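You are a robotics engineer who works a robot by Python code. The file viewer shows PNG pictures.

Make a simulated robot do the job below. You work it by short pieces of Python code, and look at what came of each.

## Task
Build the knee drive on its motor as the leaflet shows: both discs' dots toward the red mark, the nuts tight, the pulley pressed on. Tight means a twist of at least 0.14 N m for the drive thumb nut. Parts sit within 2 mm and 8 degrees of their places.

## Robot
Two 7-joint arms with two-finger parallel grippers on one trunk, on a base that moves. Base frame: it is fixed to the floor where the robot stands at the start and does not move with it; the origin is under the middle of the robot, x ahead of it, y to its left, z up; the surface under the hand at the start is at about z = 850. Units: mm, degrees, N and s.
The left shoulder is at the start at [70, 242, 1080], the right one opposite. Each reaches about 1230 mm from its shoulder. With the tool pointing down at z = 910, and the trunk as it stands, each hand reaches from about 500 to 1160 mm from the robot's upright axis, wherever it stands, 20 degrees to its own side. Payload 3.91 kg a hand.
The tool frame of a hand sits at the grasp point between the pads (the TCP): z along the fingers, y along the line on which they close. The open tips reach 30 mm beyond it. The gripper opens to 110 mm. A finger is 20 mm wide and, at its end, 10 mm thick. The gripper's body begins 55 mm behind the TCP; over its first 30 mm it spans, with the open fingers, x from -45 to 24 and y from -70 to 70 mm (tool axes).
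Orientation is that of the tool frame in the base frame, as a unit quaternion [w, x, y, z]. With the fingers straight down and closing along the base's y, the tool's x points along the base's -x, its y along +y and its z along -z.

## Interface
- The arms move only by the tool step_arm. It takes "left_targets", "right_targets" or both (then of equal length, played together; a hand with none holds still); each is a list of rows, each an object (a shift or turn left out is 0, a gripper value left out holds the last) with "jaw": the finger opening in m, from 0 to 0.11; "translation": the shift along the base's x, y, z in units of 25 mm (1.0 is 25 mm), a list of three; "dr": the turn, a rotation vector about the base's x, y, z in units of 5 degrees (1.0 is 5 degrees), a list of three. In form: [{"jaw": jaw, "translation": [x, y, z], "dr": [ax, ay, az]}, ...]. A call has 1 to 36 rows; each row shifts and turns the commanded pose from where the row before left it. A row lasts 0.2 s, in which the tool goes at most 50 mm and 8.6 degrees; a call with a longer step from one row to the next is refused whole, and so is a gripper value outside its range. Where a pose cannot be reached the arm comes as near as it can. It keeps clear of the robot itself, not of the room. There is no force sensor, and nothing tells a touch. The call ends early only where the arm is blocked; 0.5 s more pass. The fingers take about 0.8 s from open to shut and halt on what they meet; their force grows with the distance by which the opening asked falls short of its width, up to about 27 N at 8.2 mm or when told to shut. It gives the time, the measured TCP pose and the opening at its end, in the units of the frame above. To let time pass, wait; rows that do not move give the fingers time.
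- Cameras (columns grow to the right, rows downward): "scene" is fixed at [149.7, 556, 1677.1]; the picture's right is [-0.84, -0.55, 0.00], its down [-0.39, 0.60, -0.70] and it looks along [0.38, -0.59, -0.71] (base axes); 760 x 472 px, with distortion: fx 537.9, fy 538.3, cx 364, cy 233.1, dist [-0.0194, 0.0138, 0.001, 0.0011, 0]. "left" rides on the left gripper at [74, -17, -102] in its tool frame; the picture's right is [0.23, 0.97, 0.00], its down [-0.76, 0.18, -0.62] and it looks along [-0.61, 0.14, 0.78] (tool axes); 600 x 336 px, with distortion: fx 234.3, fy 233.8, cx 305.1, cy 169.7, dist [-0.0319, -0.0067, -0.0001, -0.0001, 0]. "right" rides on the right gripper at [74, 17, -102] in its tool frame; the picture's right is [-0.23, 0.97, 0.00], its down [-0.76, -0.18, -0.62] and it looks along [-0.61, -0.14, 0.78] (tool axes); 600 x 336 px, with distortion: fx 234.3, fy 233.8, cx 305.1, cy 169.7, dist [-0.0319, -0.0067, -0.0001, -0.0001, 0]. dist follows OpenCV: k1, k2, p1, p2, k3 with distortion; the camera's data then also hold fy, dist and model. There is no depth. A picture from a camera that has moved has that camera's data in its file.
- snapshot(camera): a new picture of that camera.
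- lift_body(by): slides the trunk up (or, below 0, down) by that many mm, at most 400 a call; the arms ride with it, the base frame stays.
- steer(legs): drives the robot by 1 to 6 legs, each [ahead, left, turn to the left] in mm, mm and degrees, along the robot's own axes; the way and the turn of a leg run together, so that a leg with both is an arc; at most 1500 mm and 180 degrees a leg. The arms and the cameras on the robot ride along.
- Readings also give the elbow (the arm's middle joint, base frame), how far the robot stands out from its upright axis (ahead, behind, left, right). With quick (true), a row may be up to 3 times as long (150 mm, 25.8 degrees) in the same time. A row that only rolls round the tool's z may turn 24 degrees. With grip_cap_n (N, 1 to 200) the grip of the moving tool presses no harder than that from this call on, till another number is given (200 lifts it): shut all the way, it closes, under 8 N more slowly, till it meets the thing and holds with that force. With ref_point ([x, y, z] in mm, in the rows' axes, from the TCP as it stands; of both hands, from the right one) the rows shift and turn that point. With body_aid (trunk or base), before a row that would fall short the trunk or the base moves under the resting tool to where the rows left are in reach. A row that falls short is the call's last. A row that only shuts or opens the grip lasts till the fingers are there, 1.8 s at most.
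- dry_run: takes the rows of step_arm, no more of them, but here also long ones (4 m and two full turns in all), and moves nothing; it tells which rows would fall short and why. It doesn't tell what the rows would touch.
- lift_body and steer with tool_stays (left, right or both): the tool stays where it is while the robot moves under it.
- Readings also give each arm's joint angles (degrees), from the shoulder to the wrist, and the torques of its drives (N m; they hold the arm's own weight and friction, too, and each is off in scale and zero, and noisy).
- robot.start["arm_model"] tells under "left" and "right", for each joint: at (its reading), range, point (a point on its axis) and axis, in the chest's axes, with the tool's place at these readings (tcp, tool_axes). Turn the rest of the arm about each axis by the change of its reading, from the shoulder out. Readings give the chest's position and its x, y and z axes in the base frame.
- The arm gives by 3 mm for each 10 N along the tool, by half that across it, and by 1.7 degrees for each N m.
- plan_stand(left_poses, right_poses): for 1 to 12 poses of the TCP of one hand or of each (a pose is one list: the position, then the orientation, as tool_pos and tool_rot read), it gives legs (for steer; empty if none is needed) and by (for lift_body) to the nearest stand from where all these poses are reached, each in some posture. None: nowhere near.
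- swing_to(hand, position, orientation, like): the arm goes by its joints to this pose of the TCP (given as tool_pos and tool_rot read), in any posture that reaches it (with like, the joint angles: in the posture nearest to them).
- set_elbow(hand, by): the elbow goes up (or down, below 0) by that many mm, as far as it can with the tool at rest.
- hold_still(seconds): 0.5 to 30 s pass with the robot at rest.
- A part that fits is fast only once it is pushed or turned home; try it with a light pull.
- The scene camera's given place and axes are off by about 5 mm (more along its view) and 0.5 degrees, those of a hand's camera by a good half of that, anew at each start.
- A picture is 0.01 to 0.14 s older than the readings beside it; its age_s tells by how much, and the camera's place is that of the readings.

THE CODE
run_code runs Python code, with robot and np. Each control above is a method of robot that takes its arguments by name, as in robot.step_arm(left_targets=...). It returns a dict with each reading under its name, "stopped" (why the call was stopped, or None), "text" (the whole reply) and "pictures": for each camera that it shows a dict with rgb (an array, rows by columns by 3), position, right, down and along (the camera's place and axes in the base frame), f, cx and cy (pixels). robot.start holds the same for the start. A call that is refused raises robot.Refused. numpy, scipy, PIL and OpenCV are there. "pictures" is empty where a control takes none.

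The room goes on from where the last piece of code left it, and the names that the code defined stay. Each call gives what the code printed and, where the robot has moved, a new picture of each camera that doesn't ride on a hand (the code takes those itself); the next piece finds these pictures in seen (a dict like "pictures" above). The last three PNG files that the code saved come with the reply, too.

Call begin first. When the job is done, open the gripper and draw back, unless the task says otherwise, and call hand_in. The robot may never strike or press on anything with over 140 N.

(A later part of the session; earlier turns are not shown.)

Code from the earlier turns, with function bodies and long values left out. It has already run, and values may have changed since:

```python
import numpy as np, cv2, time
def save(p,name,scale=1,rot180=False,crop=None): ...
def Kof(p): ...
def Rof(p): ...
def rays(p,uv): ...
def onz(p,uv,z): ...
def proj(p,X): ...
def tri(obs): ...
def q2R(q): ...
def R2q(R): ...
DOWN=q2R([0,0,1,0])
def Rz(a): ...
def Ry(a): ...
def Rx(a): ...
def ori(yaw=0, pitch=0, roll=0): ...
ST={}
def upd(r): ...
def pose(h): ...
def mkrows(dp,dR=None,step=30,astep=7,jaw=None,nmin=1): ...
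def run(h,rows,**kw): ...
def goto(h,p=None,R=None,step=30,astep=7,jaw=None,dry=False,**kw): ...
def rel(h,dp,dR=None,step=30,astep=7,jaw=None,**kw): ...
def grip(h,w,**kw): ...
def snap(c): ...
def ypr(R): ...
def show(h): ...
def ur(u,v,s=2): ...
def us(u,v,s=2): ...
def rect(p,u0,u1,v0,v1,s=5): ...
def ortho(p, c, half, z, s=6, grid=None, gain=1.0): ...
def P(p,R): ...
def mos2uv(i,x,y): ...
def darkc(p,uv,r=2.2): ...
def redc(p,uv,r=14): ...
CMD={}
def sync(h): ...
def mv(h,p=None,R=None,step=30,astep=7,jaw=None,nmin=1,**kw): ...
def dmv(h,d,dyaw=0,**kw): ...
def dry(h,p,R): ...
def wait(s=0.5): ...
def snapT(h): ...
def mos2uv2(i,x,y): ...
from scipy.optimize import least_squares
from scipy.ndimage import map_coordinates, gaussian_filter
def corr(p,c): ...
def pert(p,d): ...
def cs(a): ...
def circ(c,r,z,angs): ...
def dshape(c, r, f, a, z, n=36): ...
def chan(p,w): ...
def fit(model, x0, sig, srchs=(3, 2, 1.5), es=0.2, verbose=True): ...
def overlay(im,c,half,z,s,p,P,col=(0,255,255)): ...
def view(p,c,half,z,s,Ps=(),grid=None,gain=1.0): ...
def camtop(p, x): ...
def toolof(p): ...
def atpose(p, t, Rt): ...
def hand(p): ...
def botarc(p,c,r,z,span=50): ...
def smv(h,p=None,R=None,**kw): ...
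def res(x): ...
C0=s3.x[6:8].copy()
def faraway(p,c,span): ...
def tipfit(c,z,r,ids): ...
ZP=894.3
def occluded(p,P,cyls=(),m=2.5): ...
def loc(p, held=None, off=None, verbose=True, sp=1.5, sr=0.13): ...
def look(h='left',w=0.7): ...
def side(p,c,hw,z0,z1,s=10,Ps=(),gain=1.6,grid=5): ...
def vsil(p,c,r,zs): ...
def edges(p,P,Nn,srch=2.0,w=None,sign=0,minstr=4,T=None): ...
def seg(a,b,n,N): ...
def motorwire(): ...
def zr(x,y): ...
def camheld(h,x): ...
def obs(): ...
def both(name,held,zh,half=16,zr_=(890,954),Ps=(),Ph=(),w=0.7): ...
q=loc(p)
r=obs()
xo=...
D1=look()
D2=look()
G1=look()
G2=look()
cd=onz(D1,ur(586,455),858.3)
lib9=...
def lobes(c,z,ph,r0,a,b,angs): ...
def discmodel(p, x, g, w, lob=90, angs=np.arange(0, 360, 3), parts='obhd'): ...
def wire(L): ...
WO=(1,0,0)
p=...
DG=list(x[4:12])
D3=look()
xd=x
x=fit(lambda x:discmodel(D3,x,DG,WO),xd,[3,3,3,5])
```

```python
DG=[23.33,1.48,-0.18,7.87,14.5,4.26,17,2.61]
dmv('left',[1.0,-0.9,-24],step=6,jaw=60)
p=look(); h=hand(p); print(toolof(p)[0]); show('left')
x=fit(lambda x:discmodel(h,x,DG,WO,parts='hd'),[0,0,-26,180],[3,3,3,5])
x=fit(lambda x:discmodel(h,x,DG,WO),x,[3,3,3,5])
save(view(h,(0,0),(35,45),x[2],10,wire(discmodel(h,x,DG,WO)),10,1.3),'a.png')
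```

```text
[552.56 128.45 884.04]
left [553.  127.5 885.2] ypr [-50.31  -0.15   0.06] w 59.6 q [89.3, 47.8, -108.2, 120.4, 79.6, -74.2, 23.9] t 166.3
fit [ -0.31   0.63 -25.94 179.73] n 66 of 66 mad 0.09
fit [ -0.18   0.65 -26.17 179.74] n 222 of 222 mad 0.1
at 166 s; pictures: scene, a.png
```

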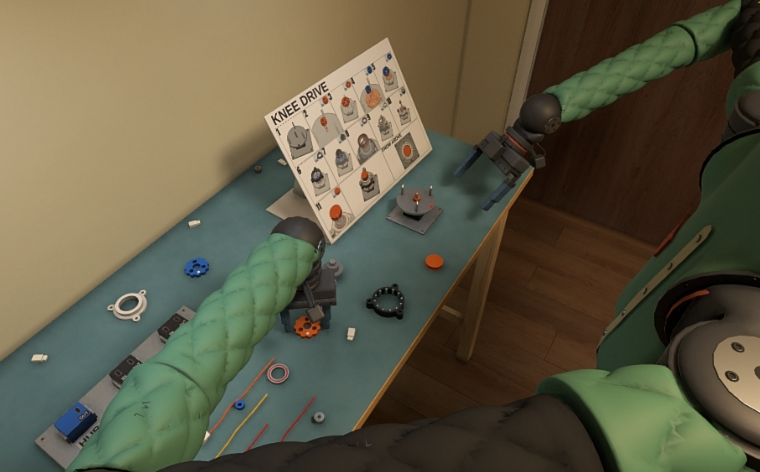

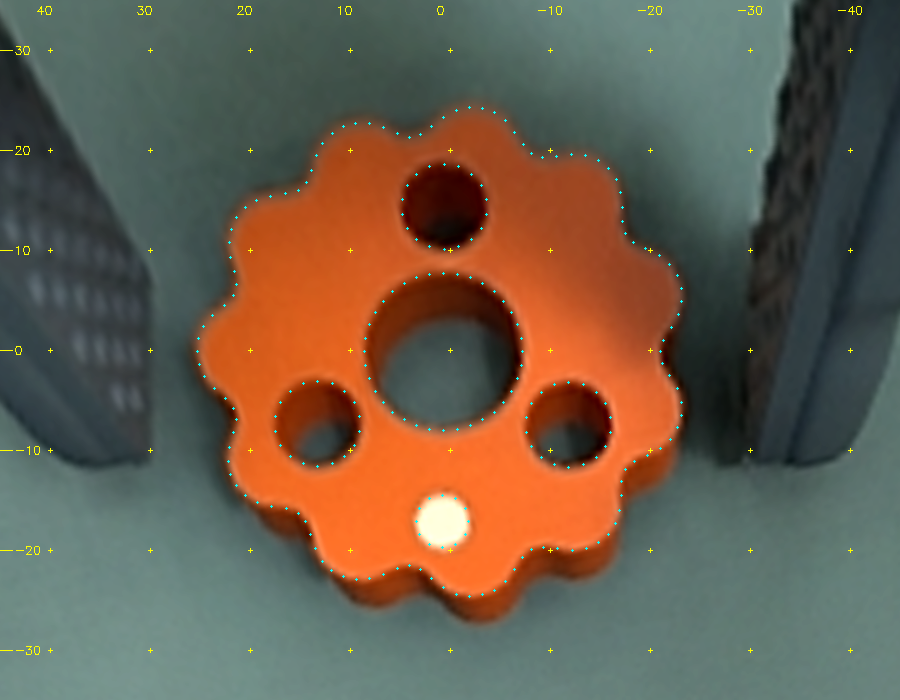

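```python
def hmv(h,d,dyaw=0,**kw):
    yaw=ypr(CMD[h][1])[0]; return dmv(h,Rz(yaw).apply(d),dyaw,**kw)
hmv('left',[-0.1,0.8,-2.2])
grip('left',51); grip('left',0); print(ST['left_width'])
dmv('left',[0,0,8],step=4); dmv('left',[0,0,60])
ANG=np.r_[np.arange(-60,70,3),np.arange(115,245,3)]
h=hand(look()); xh=fit(lambda x:discmodel(h,x,DG,WO,parts='hd'),[0,-0.3,-23.8,180],[3,3,3,5])
smv('left',[540,-60,985],ori(-20))
smv('left',[537.3,-251.0,985],ori(0))
smv('left',[537.3,-251.0,955],ori(0),step=10)
p=look(); h=hand(p)
WC=(1,-1,0)
xh=fit(lambda x:discmodel(h,x,DG,WO,parts='hd'),xh,[3,3,3,5])
q=loc(p,(25,-32,-23))
save(view(h,(0,0),(45,45),xh[2],10,wire(discmodel(h,xh,DG,WO,angs=ANG)),10,1.3),'a.png')
```

```text
47.3
fit [ -0.2   -0.03 -24.11 179.77] n 65 of 66 mad 0.09
fit [ -0.26  -0.07 -23.92 179.7 ] n 66 of 66 mad 0.09
loc tool [ 537.23 -250.27  953.32] ypr [-0.13 -0.12 -0.16] | -cmd [-0.07  0.73 -1.68] | d [-0.59 -0.11 -0.38] sd [0.32 0.39 0.29] pts [0.01, 0.1, 0.13] edge 21
at 177 s; pictures: scene, a.png
```

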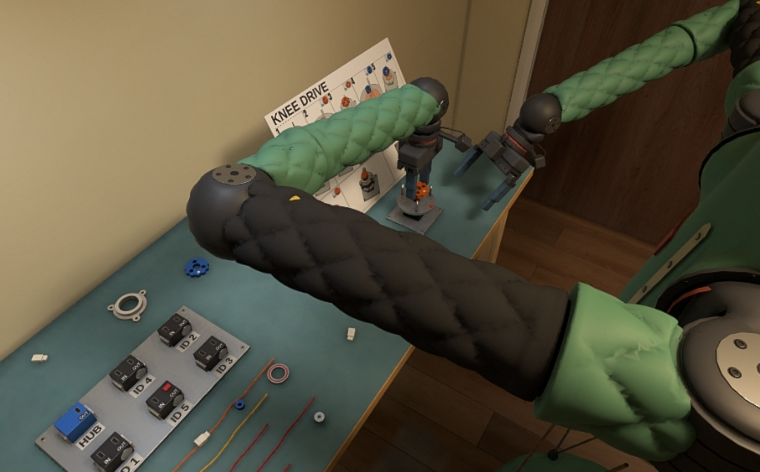

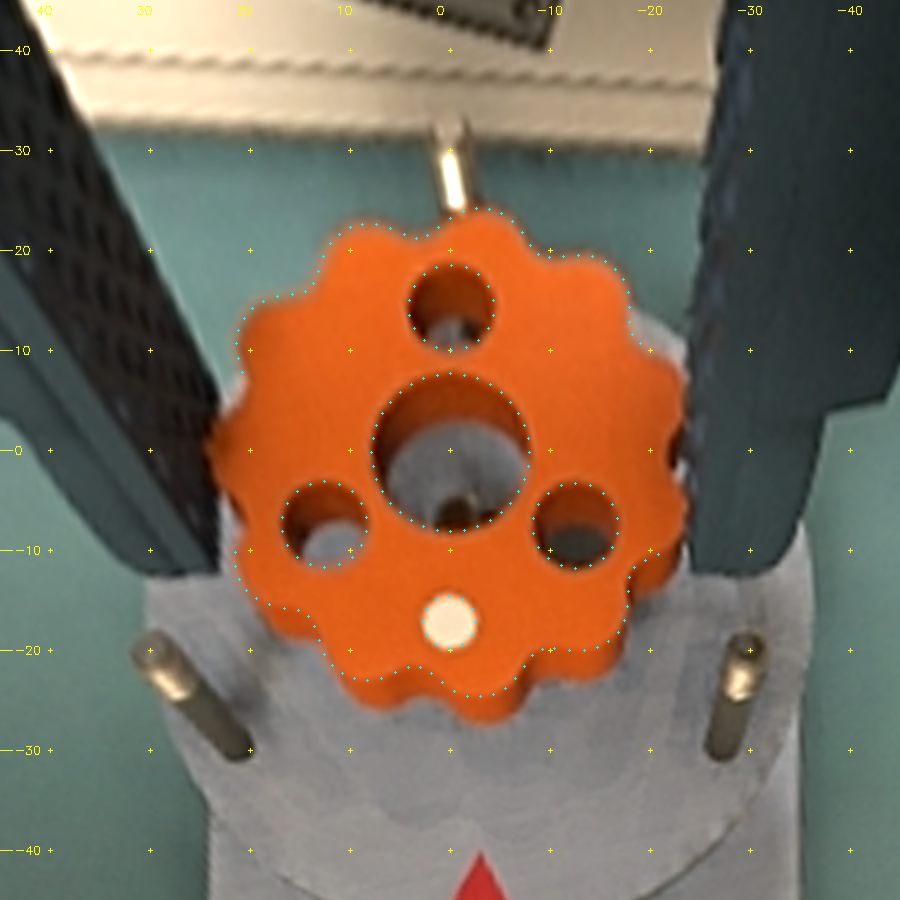

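```python
def servo(t,yaw,held,n=3,tol=0.25,step=4):
    q=loc(look(),held)
    for i in range(n):
        tt,Rt=toolof(q); e=np.asarray(t)-tt; ey=(yaw-ypr(Rt)[0]+180)%360-180
        if np.linalg.norm(e[:2])<tol and abs(e[2])<0.6 and abs(ey)<0.25: break
        dmv('left',e,ey if abs(ey)>0.15 else 0,step=step)
        q=loc(look(),held)
    return q
HD=(25,-32,-23)
q=servo([537.7,-251.13,936],0.3,HD)
Ph=wire(discmodel(h,xh,DG,WO,angs=ANG))
p,q,r=both('a.png',HD,-23.9,30,(880,944),Ph=Ph,w=0)
dmv('left',[0,0,-5],step=1.2)
p,q,r=both('b.png',HD,-23.9,30,(880,944),Ph=Ph)
```

```text
loc tool [ 537.23 -250.25  953.31] ypr [-0.14 -0.12 -0.18] | -cmd [-0.07  0.75 -1.69] | d [-0.61 -0.07 -0.39] sd [0.32 0.4  0.29] pts [0.02, 0.1, 0.15] edge 21
loc tool [ 537.39 -251.09  936.59] ypr [ 0.33 -0.17 -0.05] | -cmd [-0.38  0.79 -1.1 ] | d [-0.01 -0.54  0.22] sd [0.26 0.29 0.19] pts [0.06, 0.04, 0.1] edge 39
loc tool [ 537.81 -251.16  936.07] ypr [ 0.33 -0.17 -0.12] | -cmd [-0.27  0.76 -1.03] | d [-0.2   0.42 -0.28] sd [0.3  0.29 0.21] pts [0.11, 0.16, 0.11] edge 39
loc tool [ 537.86 -251.19  935.99] ypr [ 0.31 -0.19 -0.1 ] | -cmd [-0.22  0.73 -1.1 ] | d [-0.11  0.39 -0.33] sd [0.29 0.28 0.2 ] pts [0.03, 0.12, 0.12] edge 39
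loc tool [ 537.57 -251.29  934.12] ypr [ 0.34 -0.1  -0.03] | -cmd [-0.51  0.63  2.02] | d [ 0.84 -0.67 -0.34] sd [0.26 0.27 0.18] pts [0.05, 0.08, 0.05] edge 38
at 183 s; pictures: scene, a.png, b.png
```

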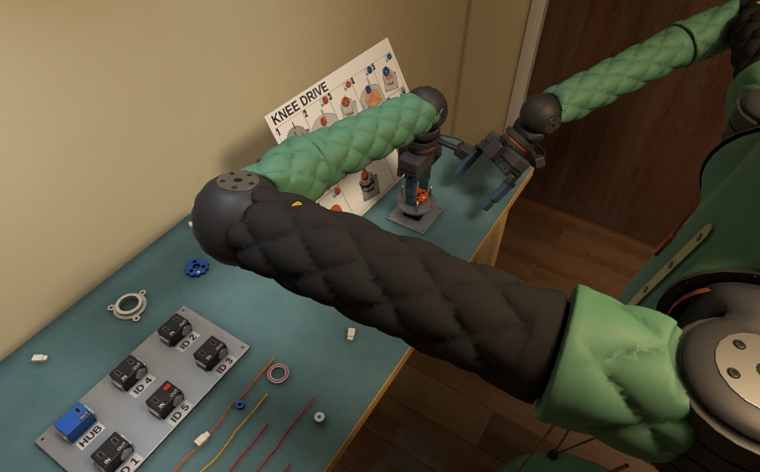

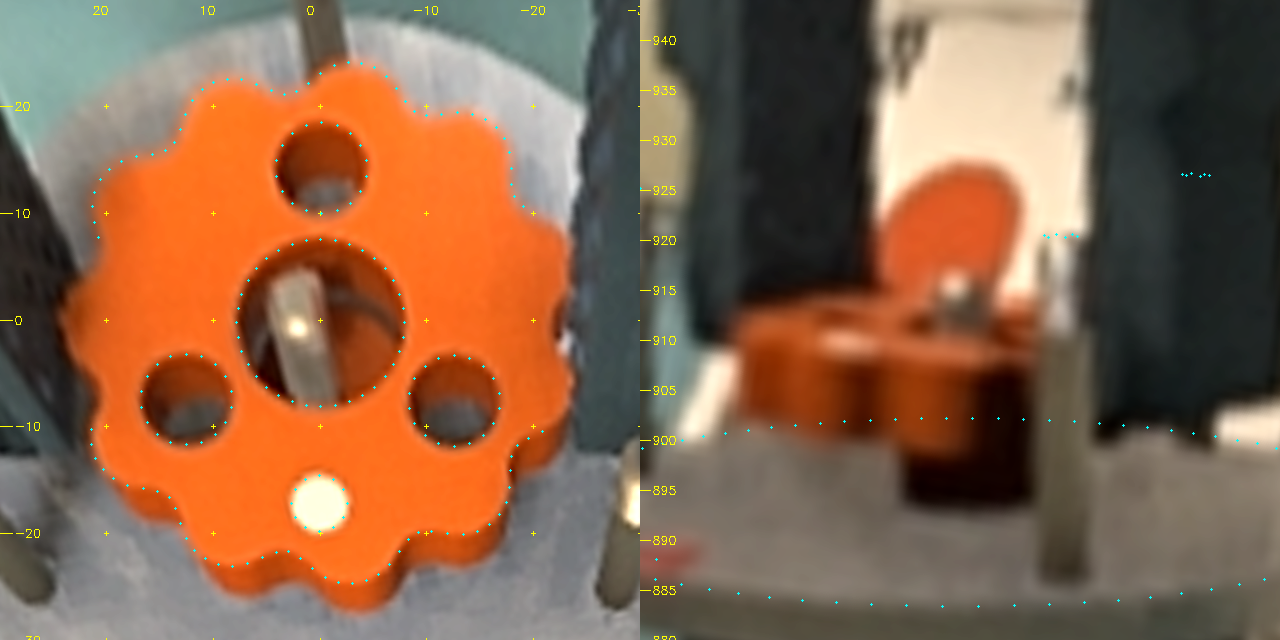

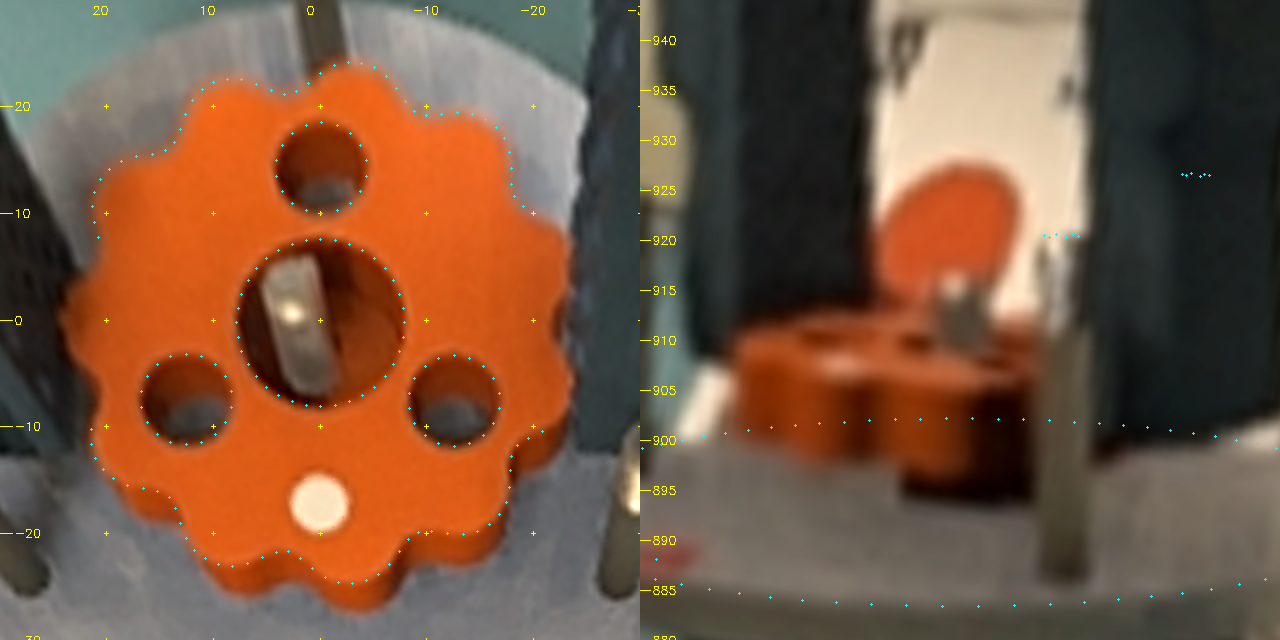

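```python
def path(h,pts,yaws=None,**kw):
    # pts: offsets from the current command, one per row
    p0,R0=CMD[h]; rows=[]; last=np.zeros(3); ly=0
    for i,p in enumerate(pts):
        p=np.asarray(p,float); y=0 if yaws is None else yaws[i]
        rows.append({'translation':[float(v) for v in (p-last)/25],'dr':[0,0,float((y-ly)/5)]}); last=p; ly=y
    r=run(h,rows,**kw); CMD[h]=(p0+last,Rz(ly)*R0); return r
def spiral(r0,r1,turns,n=10,dz=0,a0=0):
    m=int(turns*n); pts=[np.r_[(r0+(r1-r0)*i/(m-1))*cs(a0+360*i/n),dz*(i+1)/m] for i in range(m)]
    return pts+[np.array([0,0,dz])]
dmv('left',[0,0,1.6])
path('left',spiral(0.3,0.9,3))
p,q,r=both('b.png',HD,-23.9,30,(880,944),Ph=Ph)
```

```text
loc tool [ 537.93 -250.88  932.09] ypr [ 0.35 -0.21 -0.08] | -cmd [-0.15  1.04 -1.61] | d [-0.29  0.6   0.88] sd [0.25 0.26 0.18] pts [0.02, 0.05, 0.06] edge 39
at 191 s; pictures: scene, b.png
```

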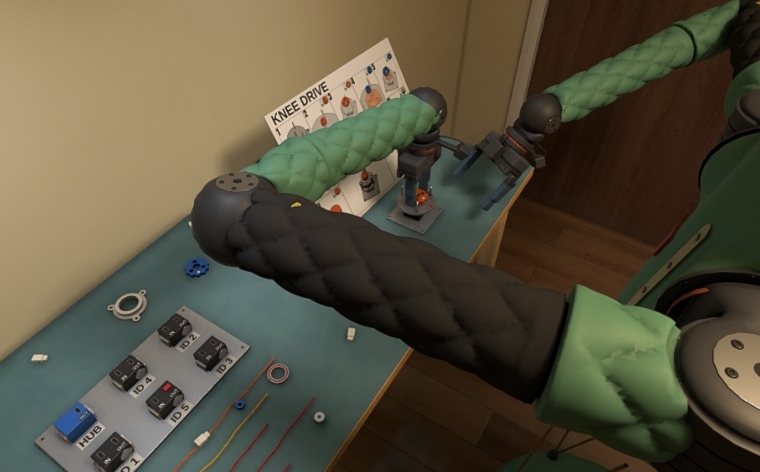

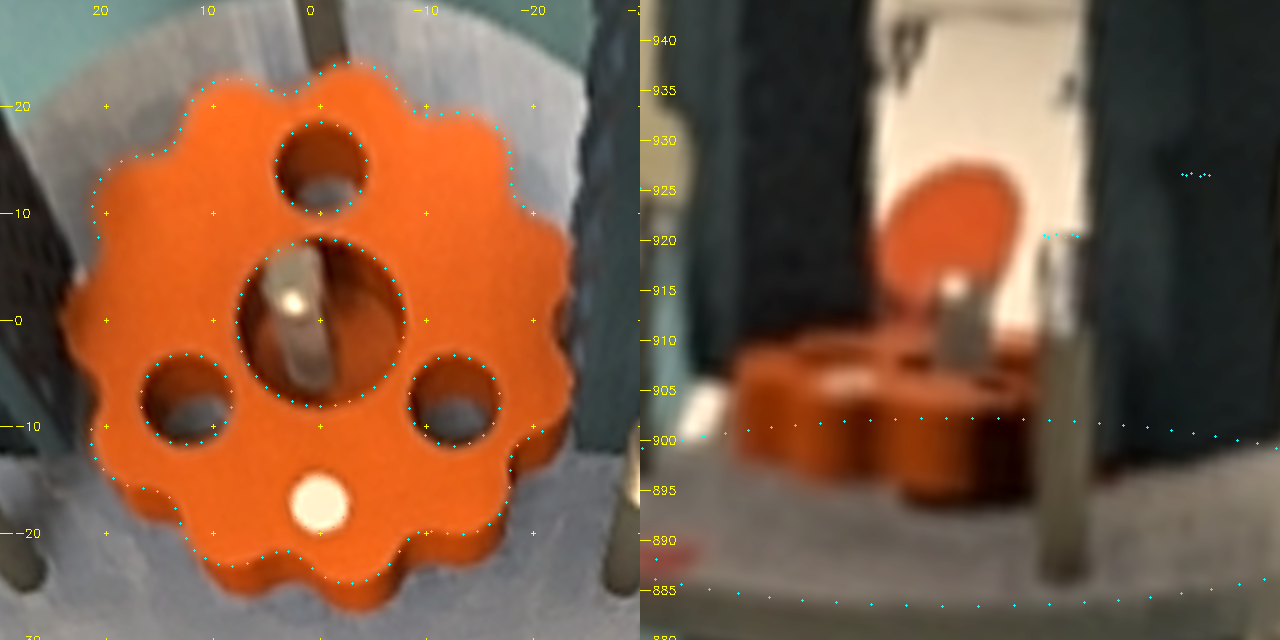

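```python
dmv('left',[0,0.1,-7.2],step=1.5)
q=loc(look(),HD)
t=toolof(q)[0]
assert t[2]<927.0
dmv('left',[0,0,0.6])
grip('left',56)
dmv('left',[0,0,35],step=8); grip('left',90)
MCYL=[(C0,26,ZP,ZP+8),(C0,3,ZP,916)]
p=look(); q=loc(p); r=obs()
x=fit(lambda x:discmodel(q,x,DG,WO,parts='hd'),[*(C0+[0,-1.5]),ZP+8,180],[3,3,3,5]); print(x[:2]-C0)
save(np.hstack([view(q,C0,32,ZP+8,10,wire(discmodel(q,x,DG,WO))),side(r,C0,32,880,944,10,motorwire(),1.3)]),'a.png')
smv('left',[540,-200,1000],ori(0))
smv('left',[565,312,912],ori(0,-25),jaw=70); B1=look()
smv('left',[552,312,918],ori(0,0)); B2=look(); save(B2,'l.png',2,True)
```

```text
loc tool [ 537.49 -250.86  926.65] ypr [ 0.29 -0.11 -0.1 ] | -cmd [-0.59  0.96  0.15] | d [-0.63  0.44 -0.28] sd [0.29 0.26 0.2 ] pts [0.1, 0.13, 0.1] edge 40
loc tool [ 537.83 -251.1   961.49] ypr [ 0.36 -0.33  0.07] | -cmd [-0.25  0.72 -0.61] | d [-0.07  0.11  0.29] sd [0.32 0.34 0.2 ] pts [0.07, 0.11, 0.12] edge 70
fit [ 537.06 -250.97  902.6   180.18] n 66 of 66 mad 0.09
[-0.25 -1.28]
at 206 s; pictures: scene, a.png, l.png
```

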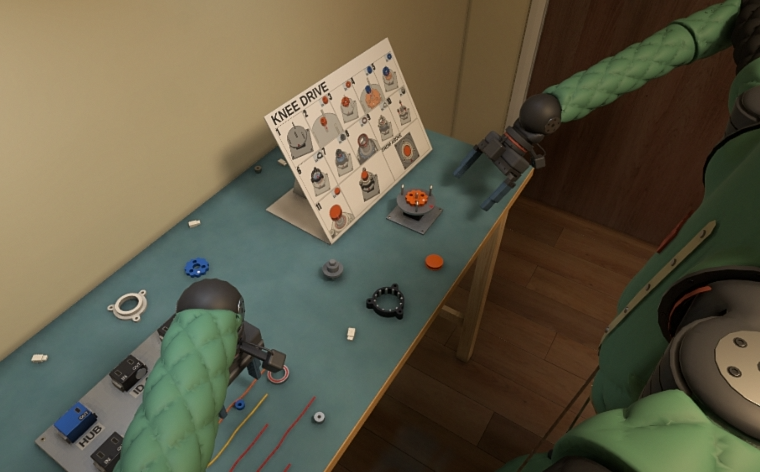

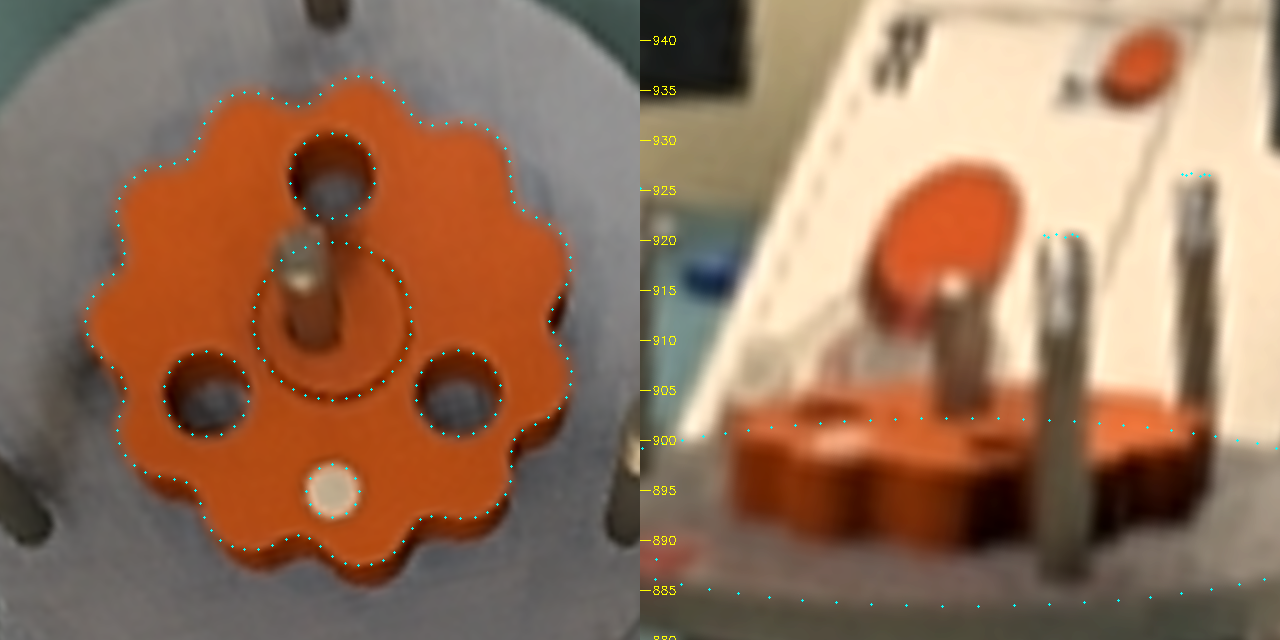

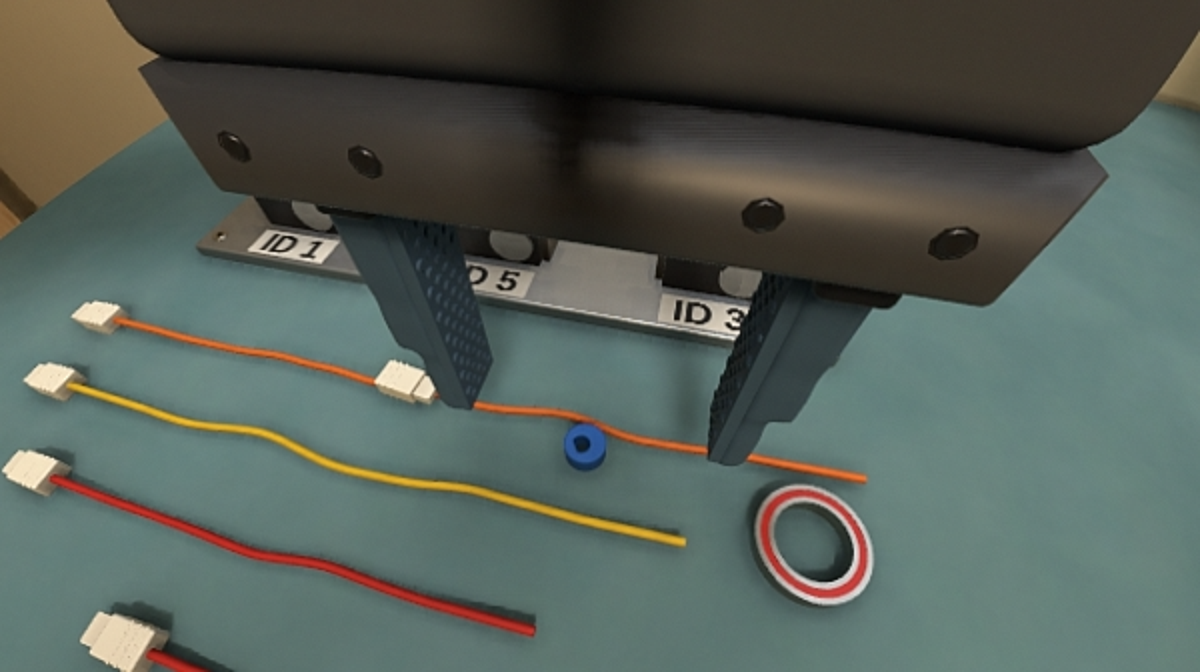

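```python
cb=onz(B2,ur(585,443),858.3); print(cb)
smv('left',[552,315,915],ori(-120,0),astep=8); B3=look()
smv('left',[552,315,915],ori(60,0),astep=8); B4=look()
save(np.vstack([np.hstack([ortho(p,cb,14,858.3,13,5,1.5) for p in (B1,B2,B3,B4)])]),'a.png')
save(ortho(B1,cb,(40,60),853,10,10),'b.png')
```

```text
[551.96 315.33 858.3 ]
at 216 s; pictures: scene, a.png, b.png
```

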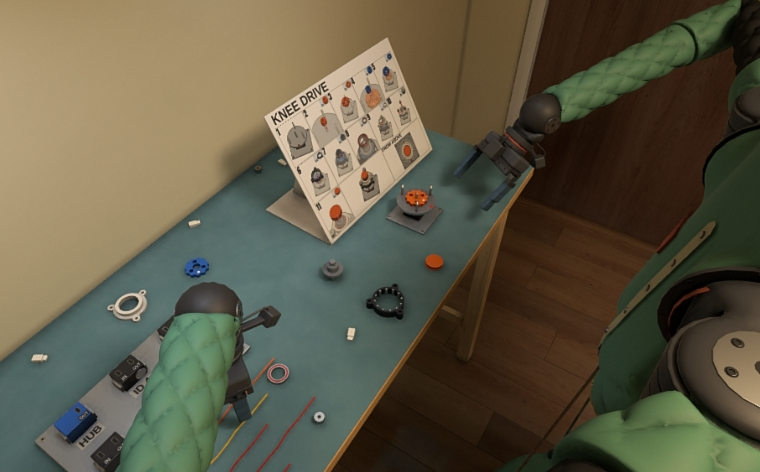

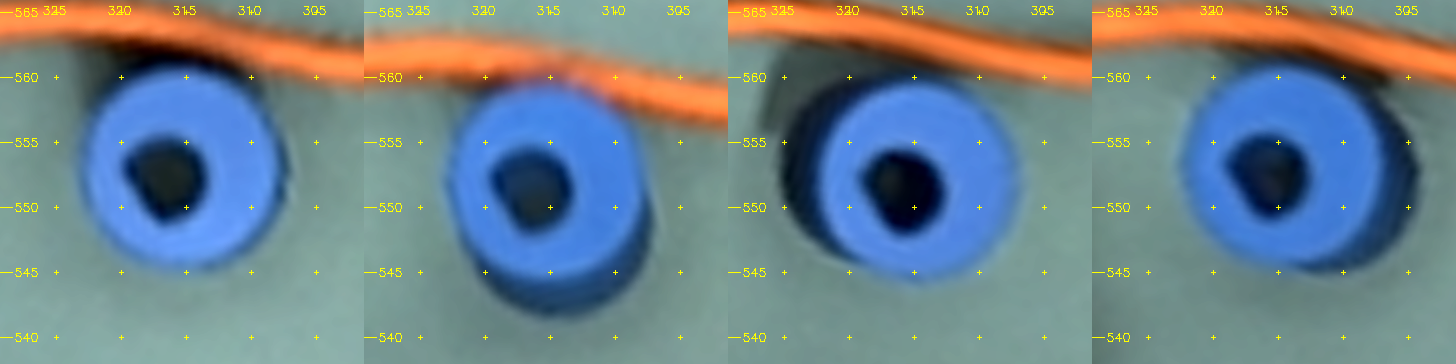

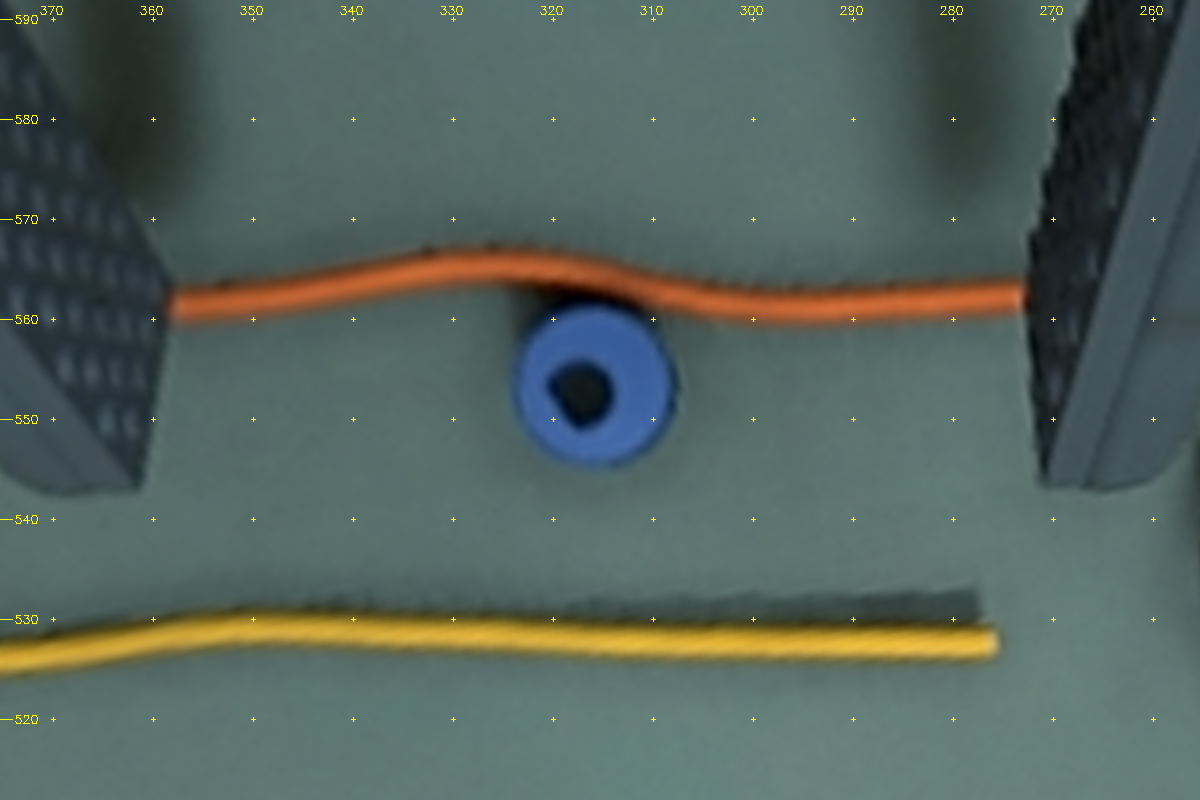

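```python
def camtopB(p,x):
    P1,N1=circ(x[:2],x[4],x[2],np.arange(0,360,8))
    P2,N2=dshape(x[:2]+x[5]*cs(x[3]),x[6],min(x[7],x[6]-.2),x[3],x[2])
    return [(p,P1,N1,dict(w=(0,0,1),sign=-1)),(p,P2,N2,dict(w=(0,0,1),sign=1))]
xs=[]
for p,c in zip((B1,B2,B3,B4),[(553.1,315.3),(552.1,315.3),(552,314.5),(553.3,314.5)]):
    xs.append(fit(lambda x:camtopB(p,x),[*c,858.3,122,7.55,1.5,3.25,2.4],[2,2,.001,20,.3,.3,.3,.1],srchs=(2,1.5,1)))
xb=np.mean(xs,0); print(xb)
smv('left',[548.6,315,915],ori(-60),astep=8,jaw=26)
smv('left',[548.6,315,900],ori(-177),astep=8)
p=look(); t,Rt=toolof(p); print(t,ypr(Rt)); h=hand(p)
x=fit(lambda x:camtopB(h,x),[-4,0,858.3-t[2],xb[3]+177,7.55,1.5,3.25,2.4],[3,3,.001,20,.3,.3,.3,.1],srchs=(3,2,1.5,1))
save(view(h,(0,0),(30,40),x[2],12,wire(camtopB(h,x))+[[[a,b,x[2]] for a in np.arange(-10,11,1) for b in(-13,13,-23,23)]],5,1.3),'a.png')
```

```text
fit [553.21 315.32 858.3  127.58   7.34   1.72   3.24   2.38] n 90 of 90 mad 0.09
fit [551.95 315.19 858.3  116.86   7.37   1.51   3.23   2.38] n 90 of 90 mad 0.1
fit [552.14 315.02 858.3  133.9    7.27   1.4    3.21   2.38] n 90 of 90 mad 0.09
fit [553.27 314.29 858.3  118.94   7.34   1.84   3.21   2.32] n 90 of 90 mad 0.07
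[552.64 314.96 858.3  124.32   7.33   1.62   3.22   2.36]
[547.63 315.46 896.81] [-176.76    0.21    0.15]
fit [ -6.03   0.88 -38.51 305.71   7.15   1.57   3.29   2.42] n 90 of 90 mad 0.1
at 224 s; pictures: scene, a.png
```

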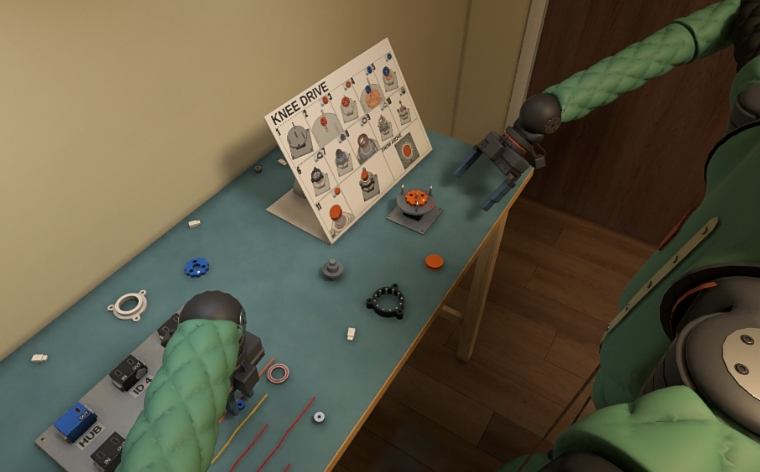

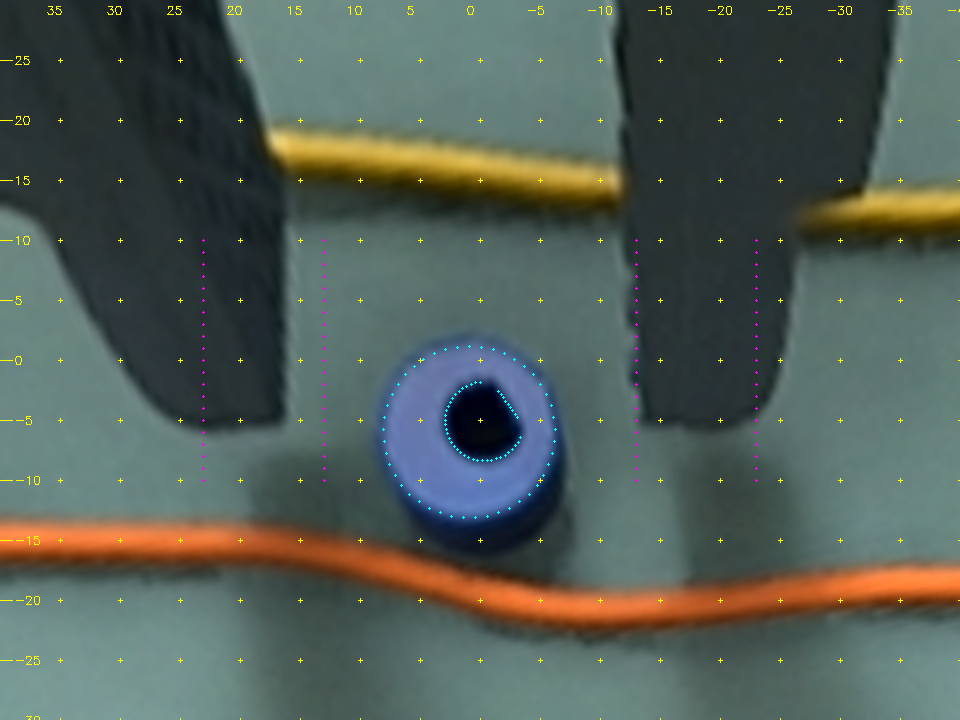

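```python
print(pose('left')[0],CMD['left'][0])
for dz in (-8,-5):
    hmv('left',[-0.4,0.35,dz],step=4)
    p=look(); t,Rt=toolof(p); print(t,pose('left')[0],CMD['left'][0]); h=hand(p)
    x=fit(lambda x:camtopB(h,x),[-5.3,0.3,858.3-t[2],xb[3]+177,7.3,1.5,3.25,2.4],[3,3,.001,20,.3,.3,.3,.1],srchs=(3,2,1.5,1))
save(view(h,(0,0),(30,40),x[2],12,wire(camtopB(h,x))+[[[a,b,x[2]] for a in np.arange(-10,11,1) for b in(-13,13,-23,23)]],5,1.3),'a.png')
```

```text
[549.  313.6 899.4] [548.6 315.  900. ]
[547.49 315.37 890.13] [548.8 313.7 889.9] [549.02 314.67 892.  ]
fit [ -4.48   1.04 -31.83 307.96   7.2    1.62   3.31   2.48] n 90 of 90 mad 0.09
[547.92 315.09 884.46] [549.3 313.2 884.8] [549.44 314.34 887.  ]
fit [ -5.39   0.48 -26.16 307.13   7.17   1.62   3.34   2.47] n 90 of 90 mad 0.09
at 227 s; pictures: scene, a.png
```

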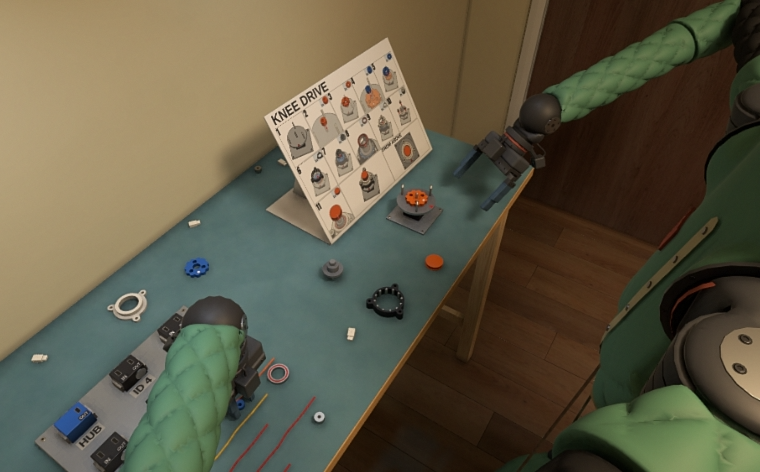

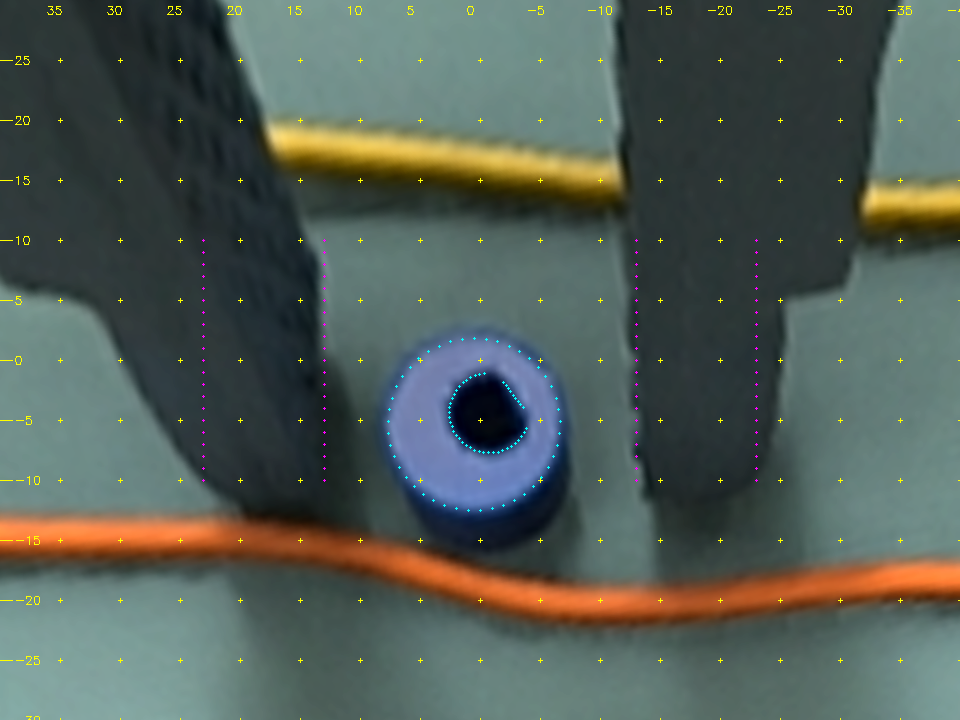

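```python
def dfit(p,c,z,a0,w=(0,0,1),r=3.3,f=2.45):
    a=chan(p,w)[...,0]; u=proj(p,np.r_[c,z]); U,V=np.meshgrid(np.arange(int(u[0])-9,int(u[0])+11),np.arange(int(u[1])-9,int(u[1])+11))
    ss=5; o=(np.arange(ss)+.5)/ss-.5
    Uf=(U[0][:,None]+o).ravel(); Vf=(V[:,0][:,None]+o).ravel(); UU,VV=np.meshgrid(Uf,Vf)
    X=onz(p,np.c_[UU.ravel(),VV.ravel()],z)[:,:2].reshape(UU.shape+(2,)); Xc=X[ss//2::ss,ss//2::ss]
    m=np.linalg.norm(Xc-c,axis=2)<4.7; val=a[V,U]
    def res(x):
        d=X-x[:2]; sd=np.maximum(np.linalg.norm(d,axis=2)-x[3],d@cs(x[2])-x[4])
        im=gaussian_filter(np.clip(sd/0.15+.5,0,1),x[5]*ss)[ss//2::ss,ss//2::ss]
        dd=(Xc-c)[m]; i=im[m]; A=np.c_[i,1-i,i*dd[:,0],i*dd[:,1],(1-i)*dd[:,0],(1-i)*dd[:,1]]
        k=np.linalg.lstsq(A,val[m],rcond=None)[0]
        return np.r_[(A@k-val[m])/3,(x[3]-r)/.1,(x[4]-f)/.1]
    s=least_squares(res,[*c,a0,r,f,0.7],diff_step=None,x_scale=[.1,.1,3,.1,.1,.1]); return s.x
for pp,x_ in zip((B1,B2,B3,B4),xs): print(dfit(pp,x_[:2]+1.5*cs(124),858.3,124))
print(dfit(h,x[:2]+1.5*cs(303),x[2],303))
hmv('left',[-0.3,0.2,-2.0])
p0=look(); t=toolof(p0)[0]; print(t,pose('left')[0]); 
grip('left',18); grip('left',0); print(ST['left_width'])
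p1=look()
dmv('left',[-1.0,0,0]); dmv('left',[0,0,10],step=4); dmv('left',[0,0,50])
p2=look()
ims=[]
for pp in (p0,p1,p2):
    h=hand(pp); xx=dfit(h,np.array([-4.2,-1.0]),-24.1,303); print(xx)
    ims.append(view(h,(-5,0),(18,18),-24.1,14,[dshape(xx[:2],xx[3],xx[4],xx[2],-24.1)[0]],5,1.3))
save(np.hstack(ims),'a.png')
```

```text
[552.17 316.65 123.39   3.26   2.43   0.71]
[551.33 316.55 122.9    3.29   2.42   0.66]
[551.17 316.05 122.58   3.27   2.3    0.7 ]
[552.39 315.9  124.35   3.26   2.34   0.7 ]
[ -4.42  -0.77 299.9    3.35   2.39   0.72]
[548.9  314.35 883.29] [549.3 313.4 883.3]
14.2
[ -3.43  -1.14 299.23   3.34   2.39   0.73]
[ -3.66  -1.16 301.03   3.37   2.46   0.7 ]
[ -4.42  -1.31 307.77   3.72   2.78   1.04]
at 233 s; pictures: scene, a.png
```

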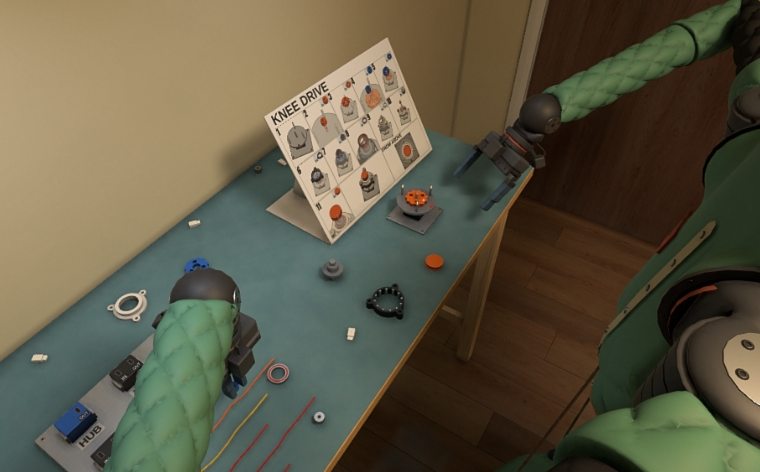

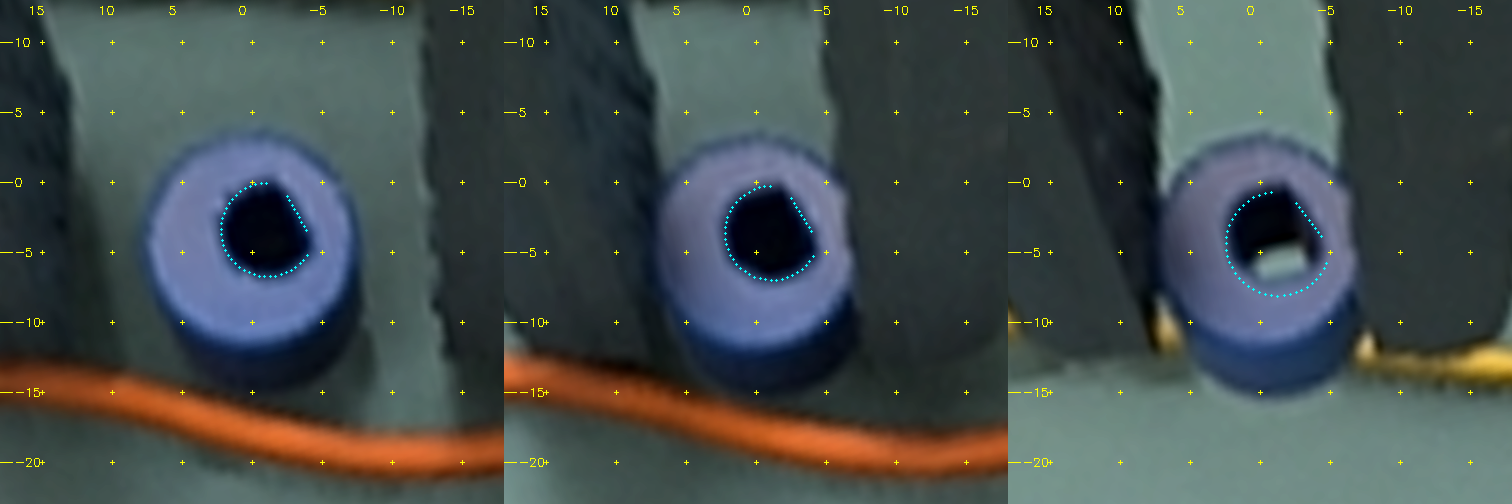

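```python
smv('left',[545,100,990],ori(-90),astep=8)
smv('left',[540,-200,990],ori(-30.3),astep=8)
hole=np.array([-3.66,-1.16,-24.3])
tg=np.r_[C0,0]-Rz(-30.3).apply(hole); print(tg)
smv('left',[tg[0],tg[1],975],ori(-30.3))
HC=(13,-33,-23)
q=servo([tg[0],tg[1],955],-30.3,HC)
t,Rt=toolof(q); Rh=Rt*DOWN.inv(); cc=t+Rh.apply(hole-np.r_[1.5*cs(300.3),0])
Ph=[dshape(hole[:2],3.35,2.42,300.3,-24.1)[0]]
p,q,r=both('a.png',HC,-24.1,16,(895,945),Ps=[np.r_[circ(cc,7.7,cc[2],np.arange(0,360,10))[0],circ(cc,7.7,cc[2]-8,np.arange(0,360,10))[0]]],Ph=Ph,w=0)
```

```text
[ 541.06 -250.54   24.3 ]
dev left [ 0.14 -4.16 -3.4 ] 0.03104995588939935 time: 240.5
loc tool [ 540.47 -253.38  972.84] ypr [-30.35   0.09  -0.15] | -cmd [-0.58 -2.84 -2.16] | d [1.43 0.34 0.47] sd [0.36 0.37 0.23] pts [0.04, 0.04, 0.12] edge 42
loc tool [ 541.39 -248.66  955.11] ypr [-30.3    0.05  -0.14] | -cmd [-0.25 -0.96 -2.05] | d [-0.05 -1.25  0.18] sd [0.32 0.34 0.21] pts [0.12, 0.06, 0.06] edge 39
loc tool [ 540.77 -250.59  955.6 ] ypr [-30.3    0.1   -0.19] | -cmd [-0.53 -1.01 -1.45] | d [ 0.22 -0.36  0.73] sd [0.31 0.32 0.2 ] pts [0.06, 0.03, 0.09] edge 36
loc tool [ 540.67 -250.05  955.01] ypr [-30.32   0.11  -0.09] | -cmd [-0.91 -0.52 -1.44] | d [ 0.43 -0.33  0.7 ] sd [0.32 0.4  0.22] pts [0.07, 0.07, 0.14] edge 36
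loc tool [ 540.7  -250.05  955.01] ypr [-30.31   0.09  -0.09] | -cmd [-0.89 -0.52 -1.44] | d [ 0.47 -0.36  0.71] sd [0.32 0.39 0.22] pts [0.04, 0.08, 0.14] edge 36
at 246 s; pictures: scene, a.png
```

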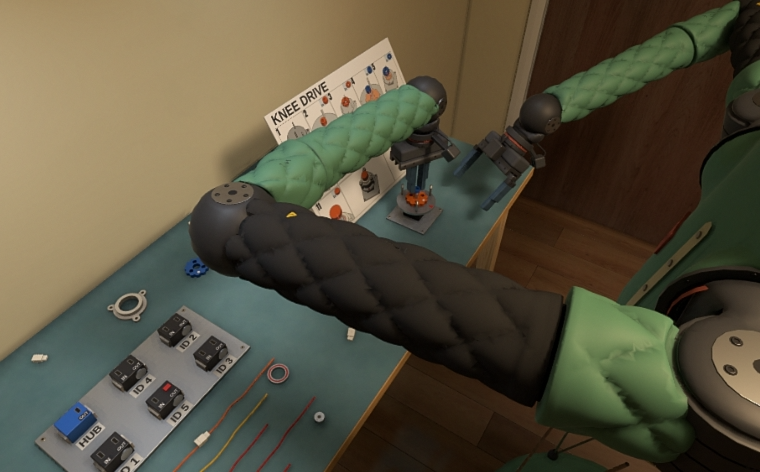

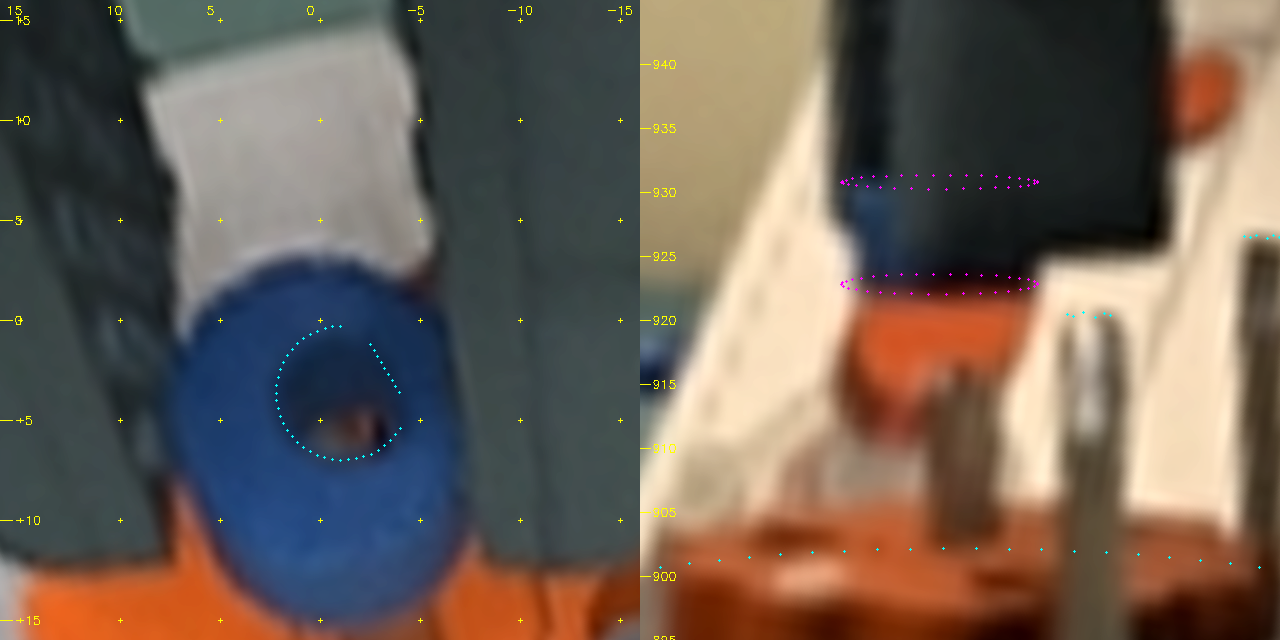

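```python
dmv('left',[0.1,-0.15,-5.5],step=2)
q=loc(look(),HC)
dmv('left',[0,0,-4.5],step=1)
p,q,r=both('a.png',HC,-24.1,16,(895,945),Ph=Ph)
```

```text
loc tool [ 541.57 -250.41  949.3 ] ypr [-30.3    0.07  -0.13] | -cmd [-0.11 -0.74 -1.65] | d [-0.08 -0.42  0.95] sd [0.29 0.38 0.2 ] pts [0.12, 0.09, 0.09] edge 41
loc tool [ 541.14 -250.51  944.47] ypr [-30.37  -0.02  -0.16] | -cmd [-0.54 -0.83 -1.98] | d [-0.24 -0.85  0.34] sd [0.29 0.34 0.19] pts [0.14, 0.04, 0.07] edge 39
at 250 s; pictures: scene, a.png
```

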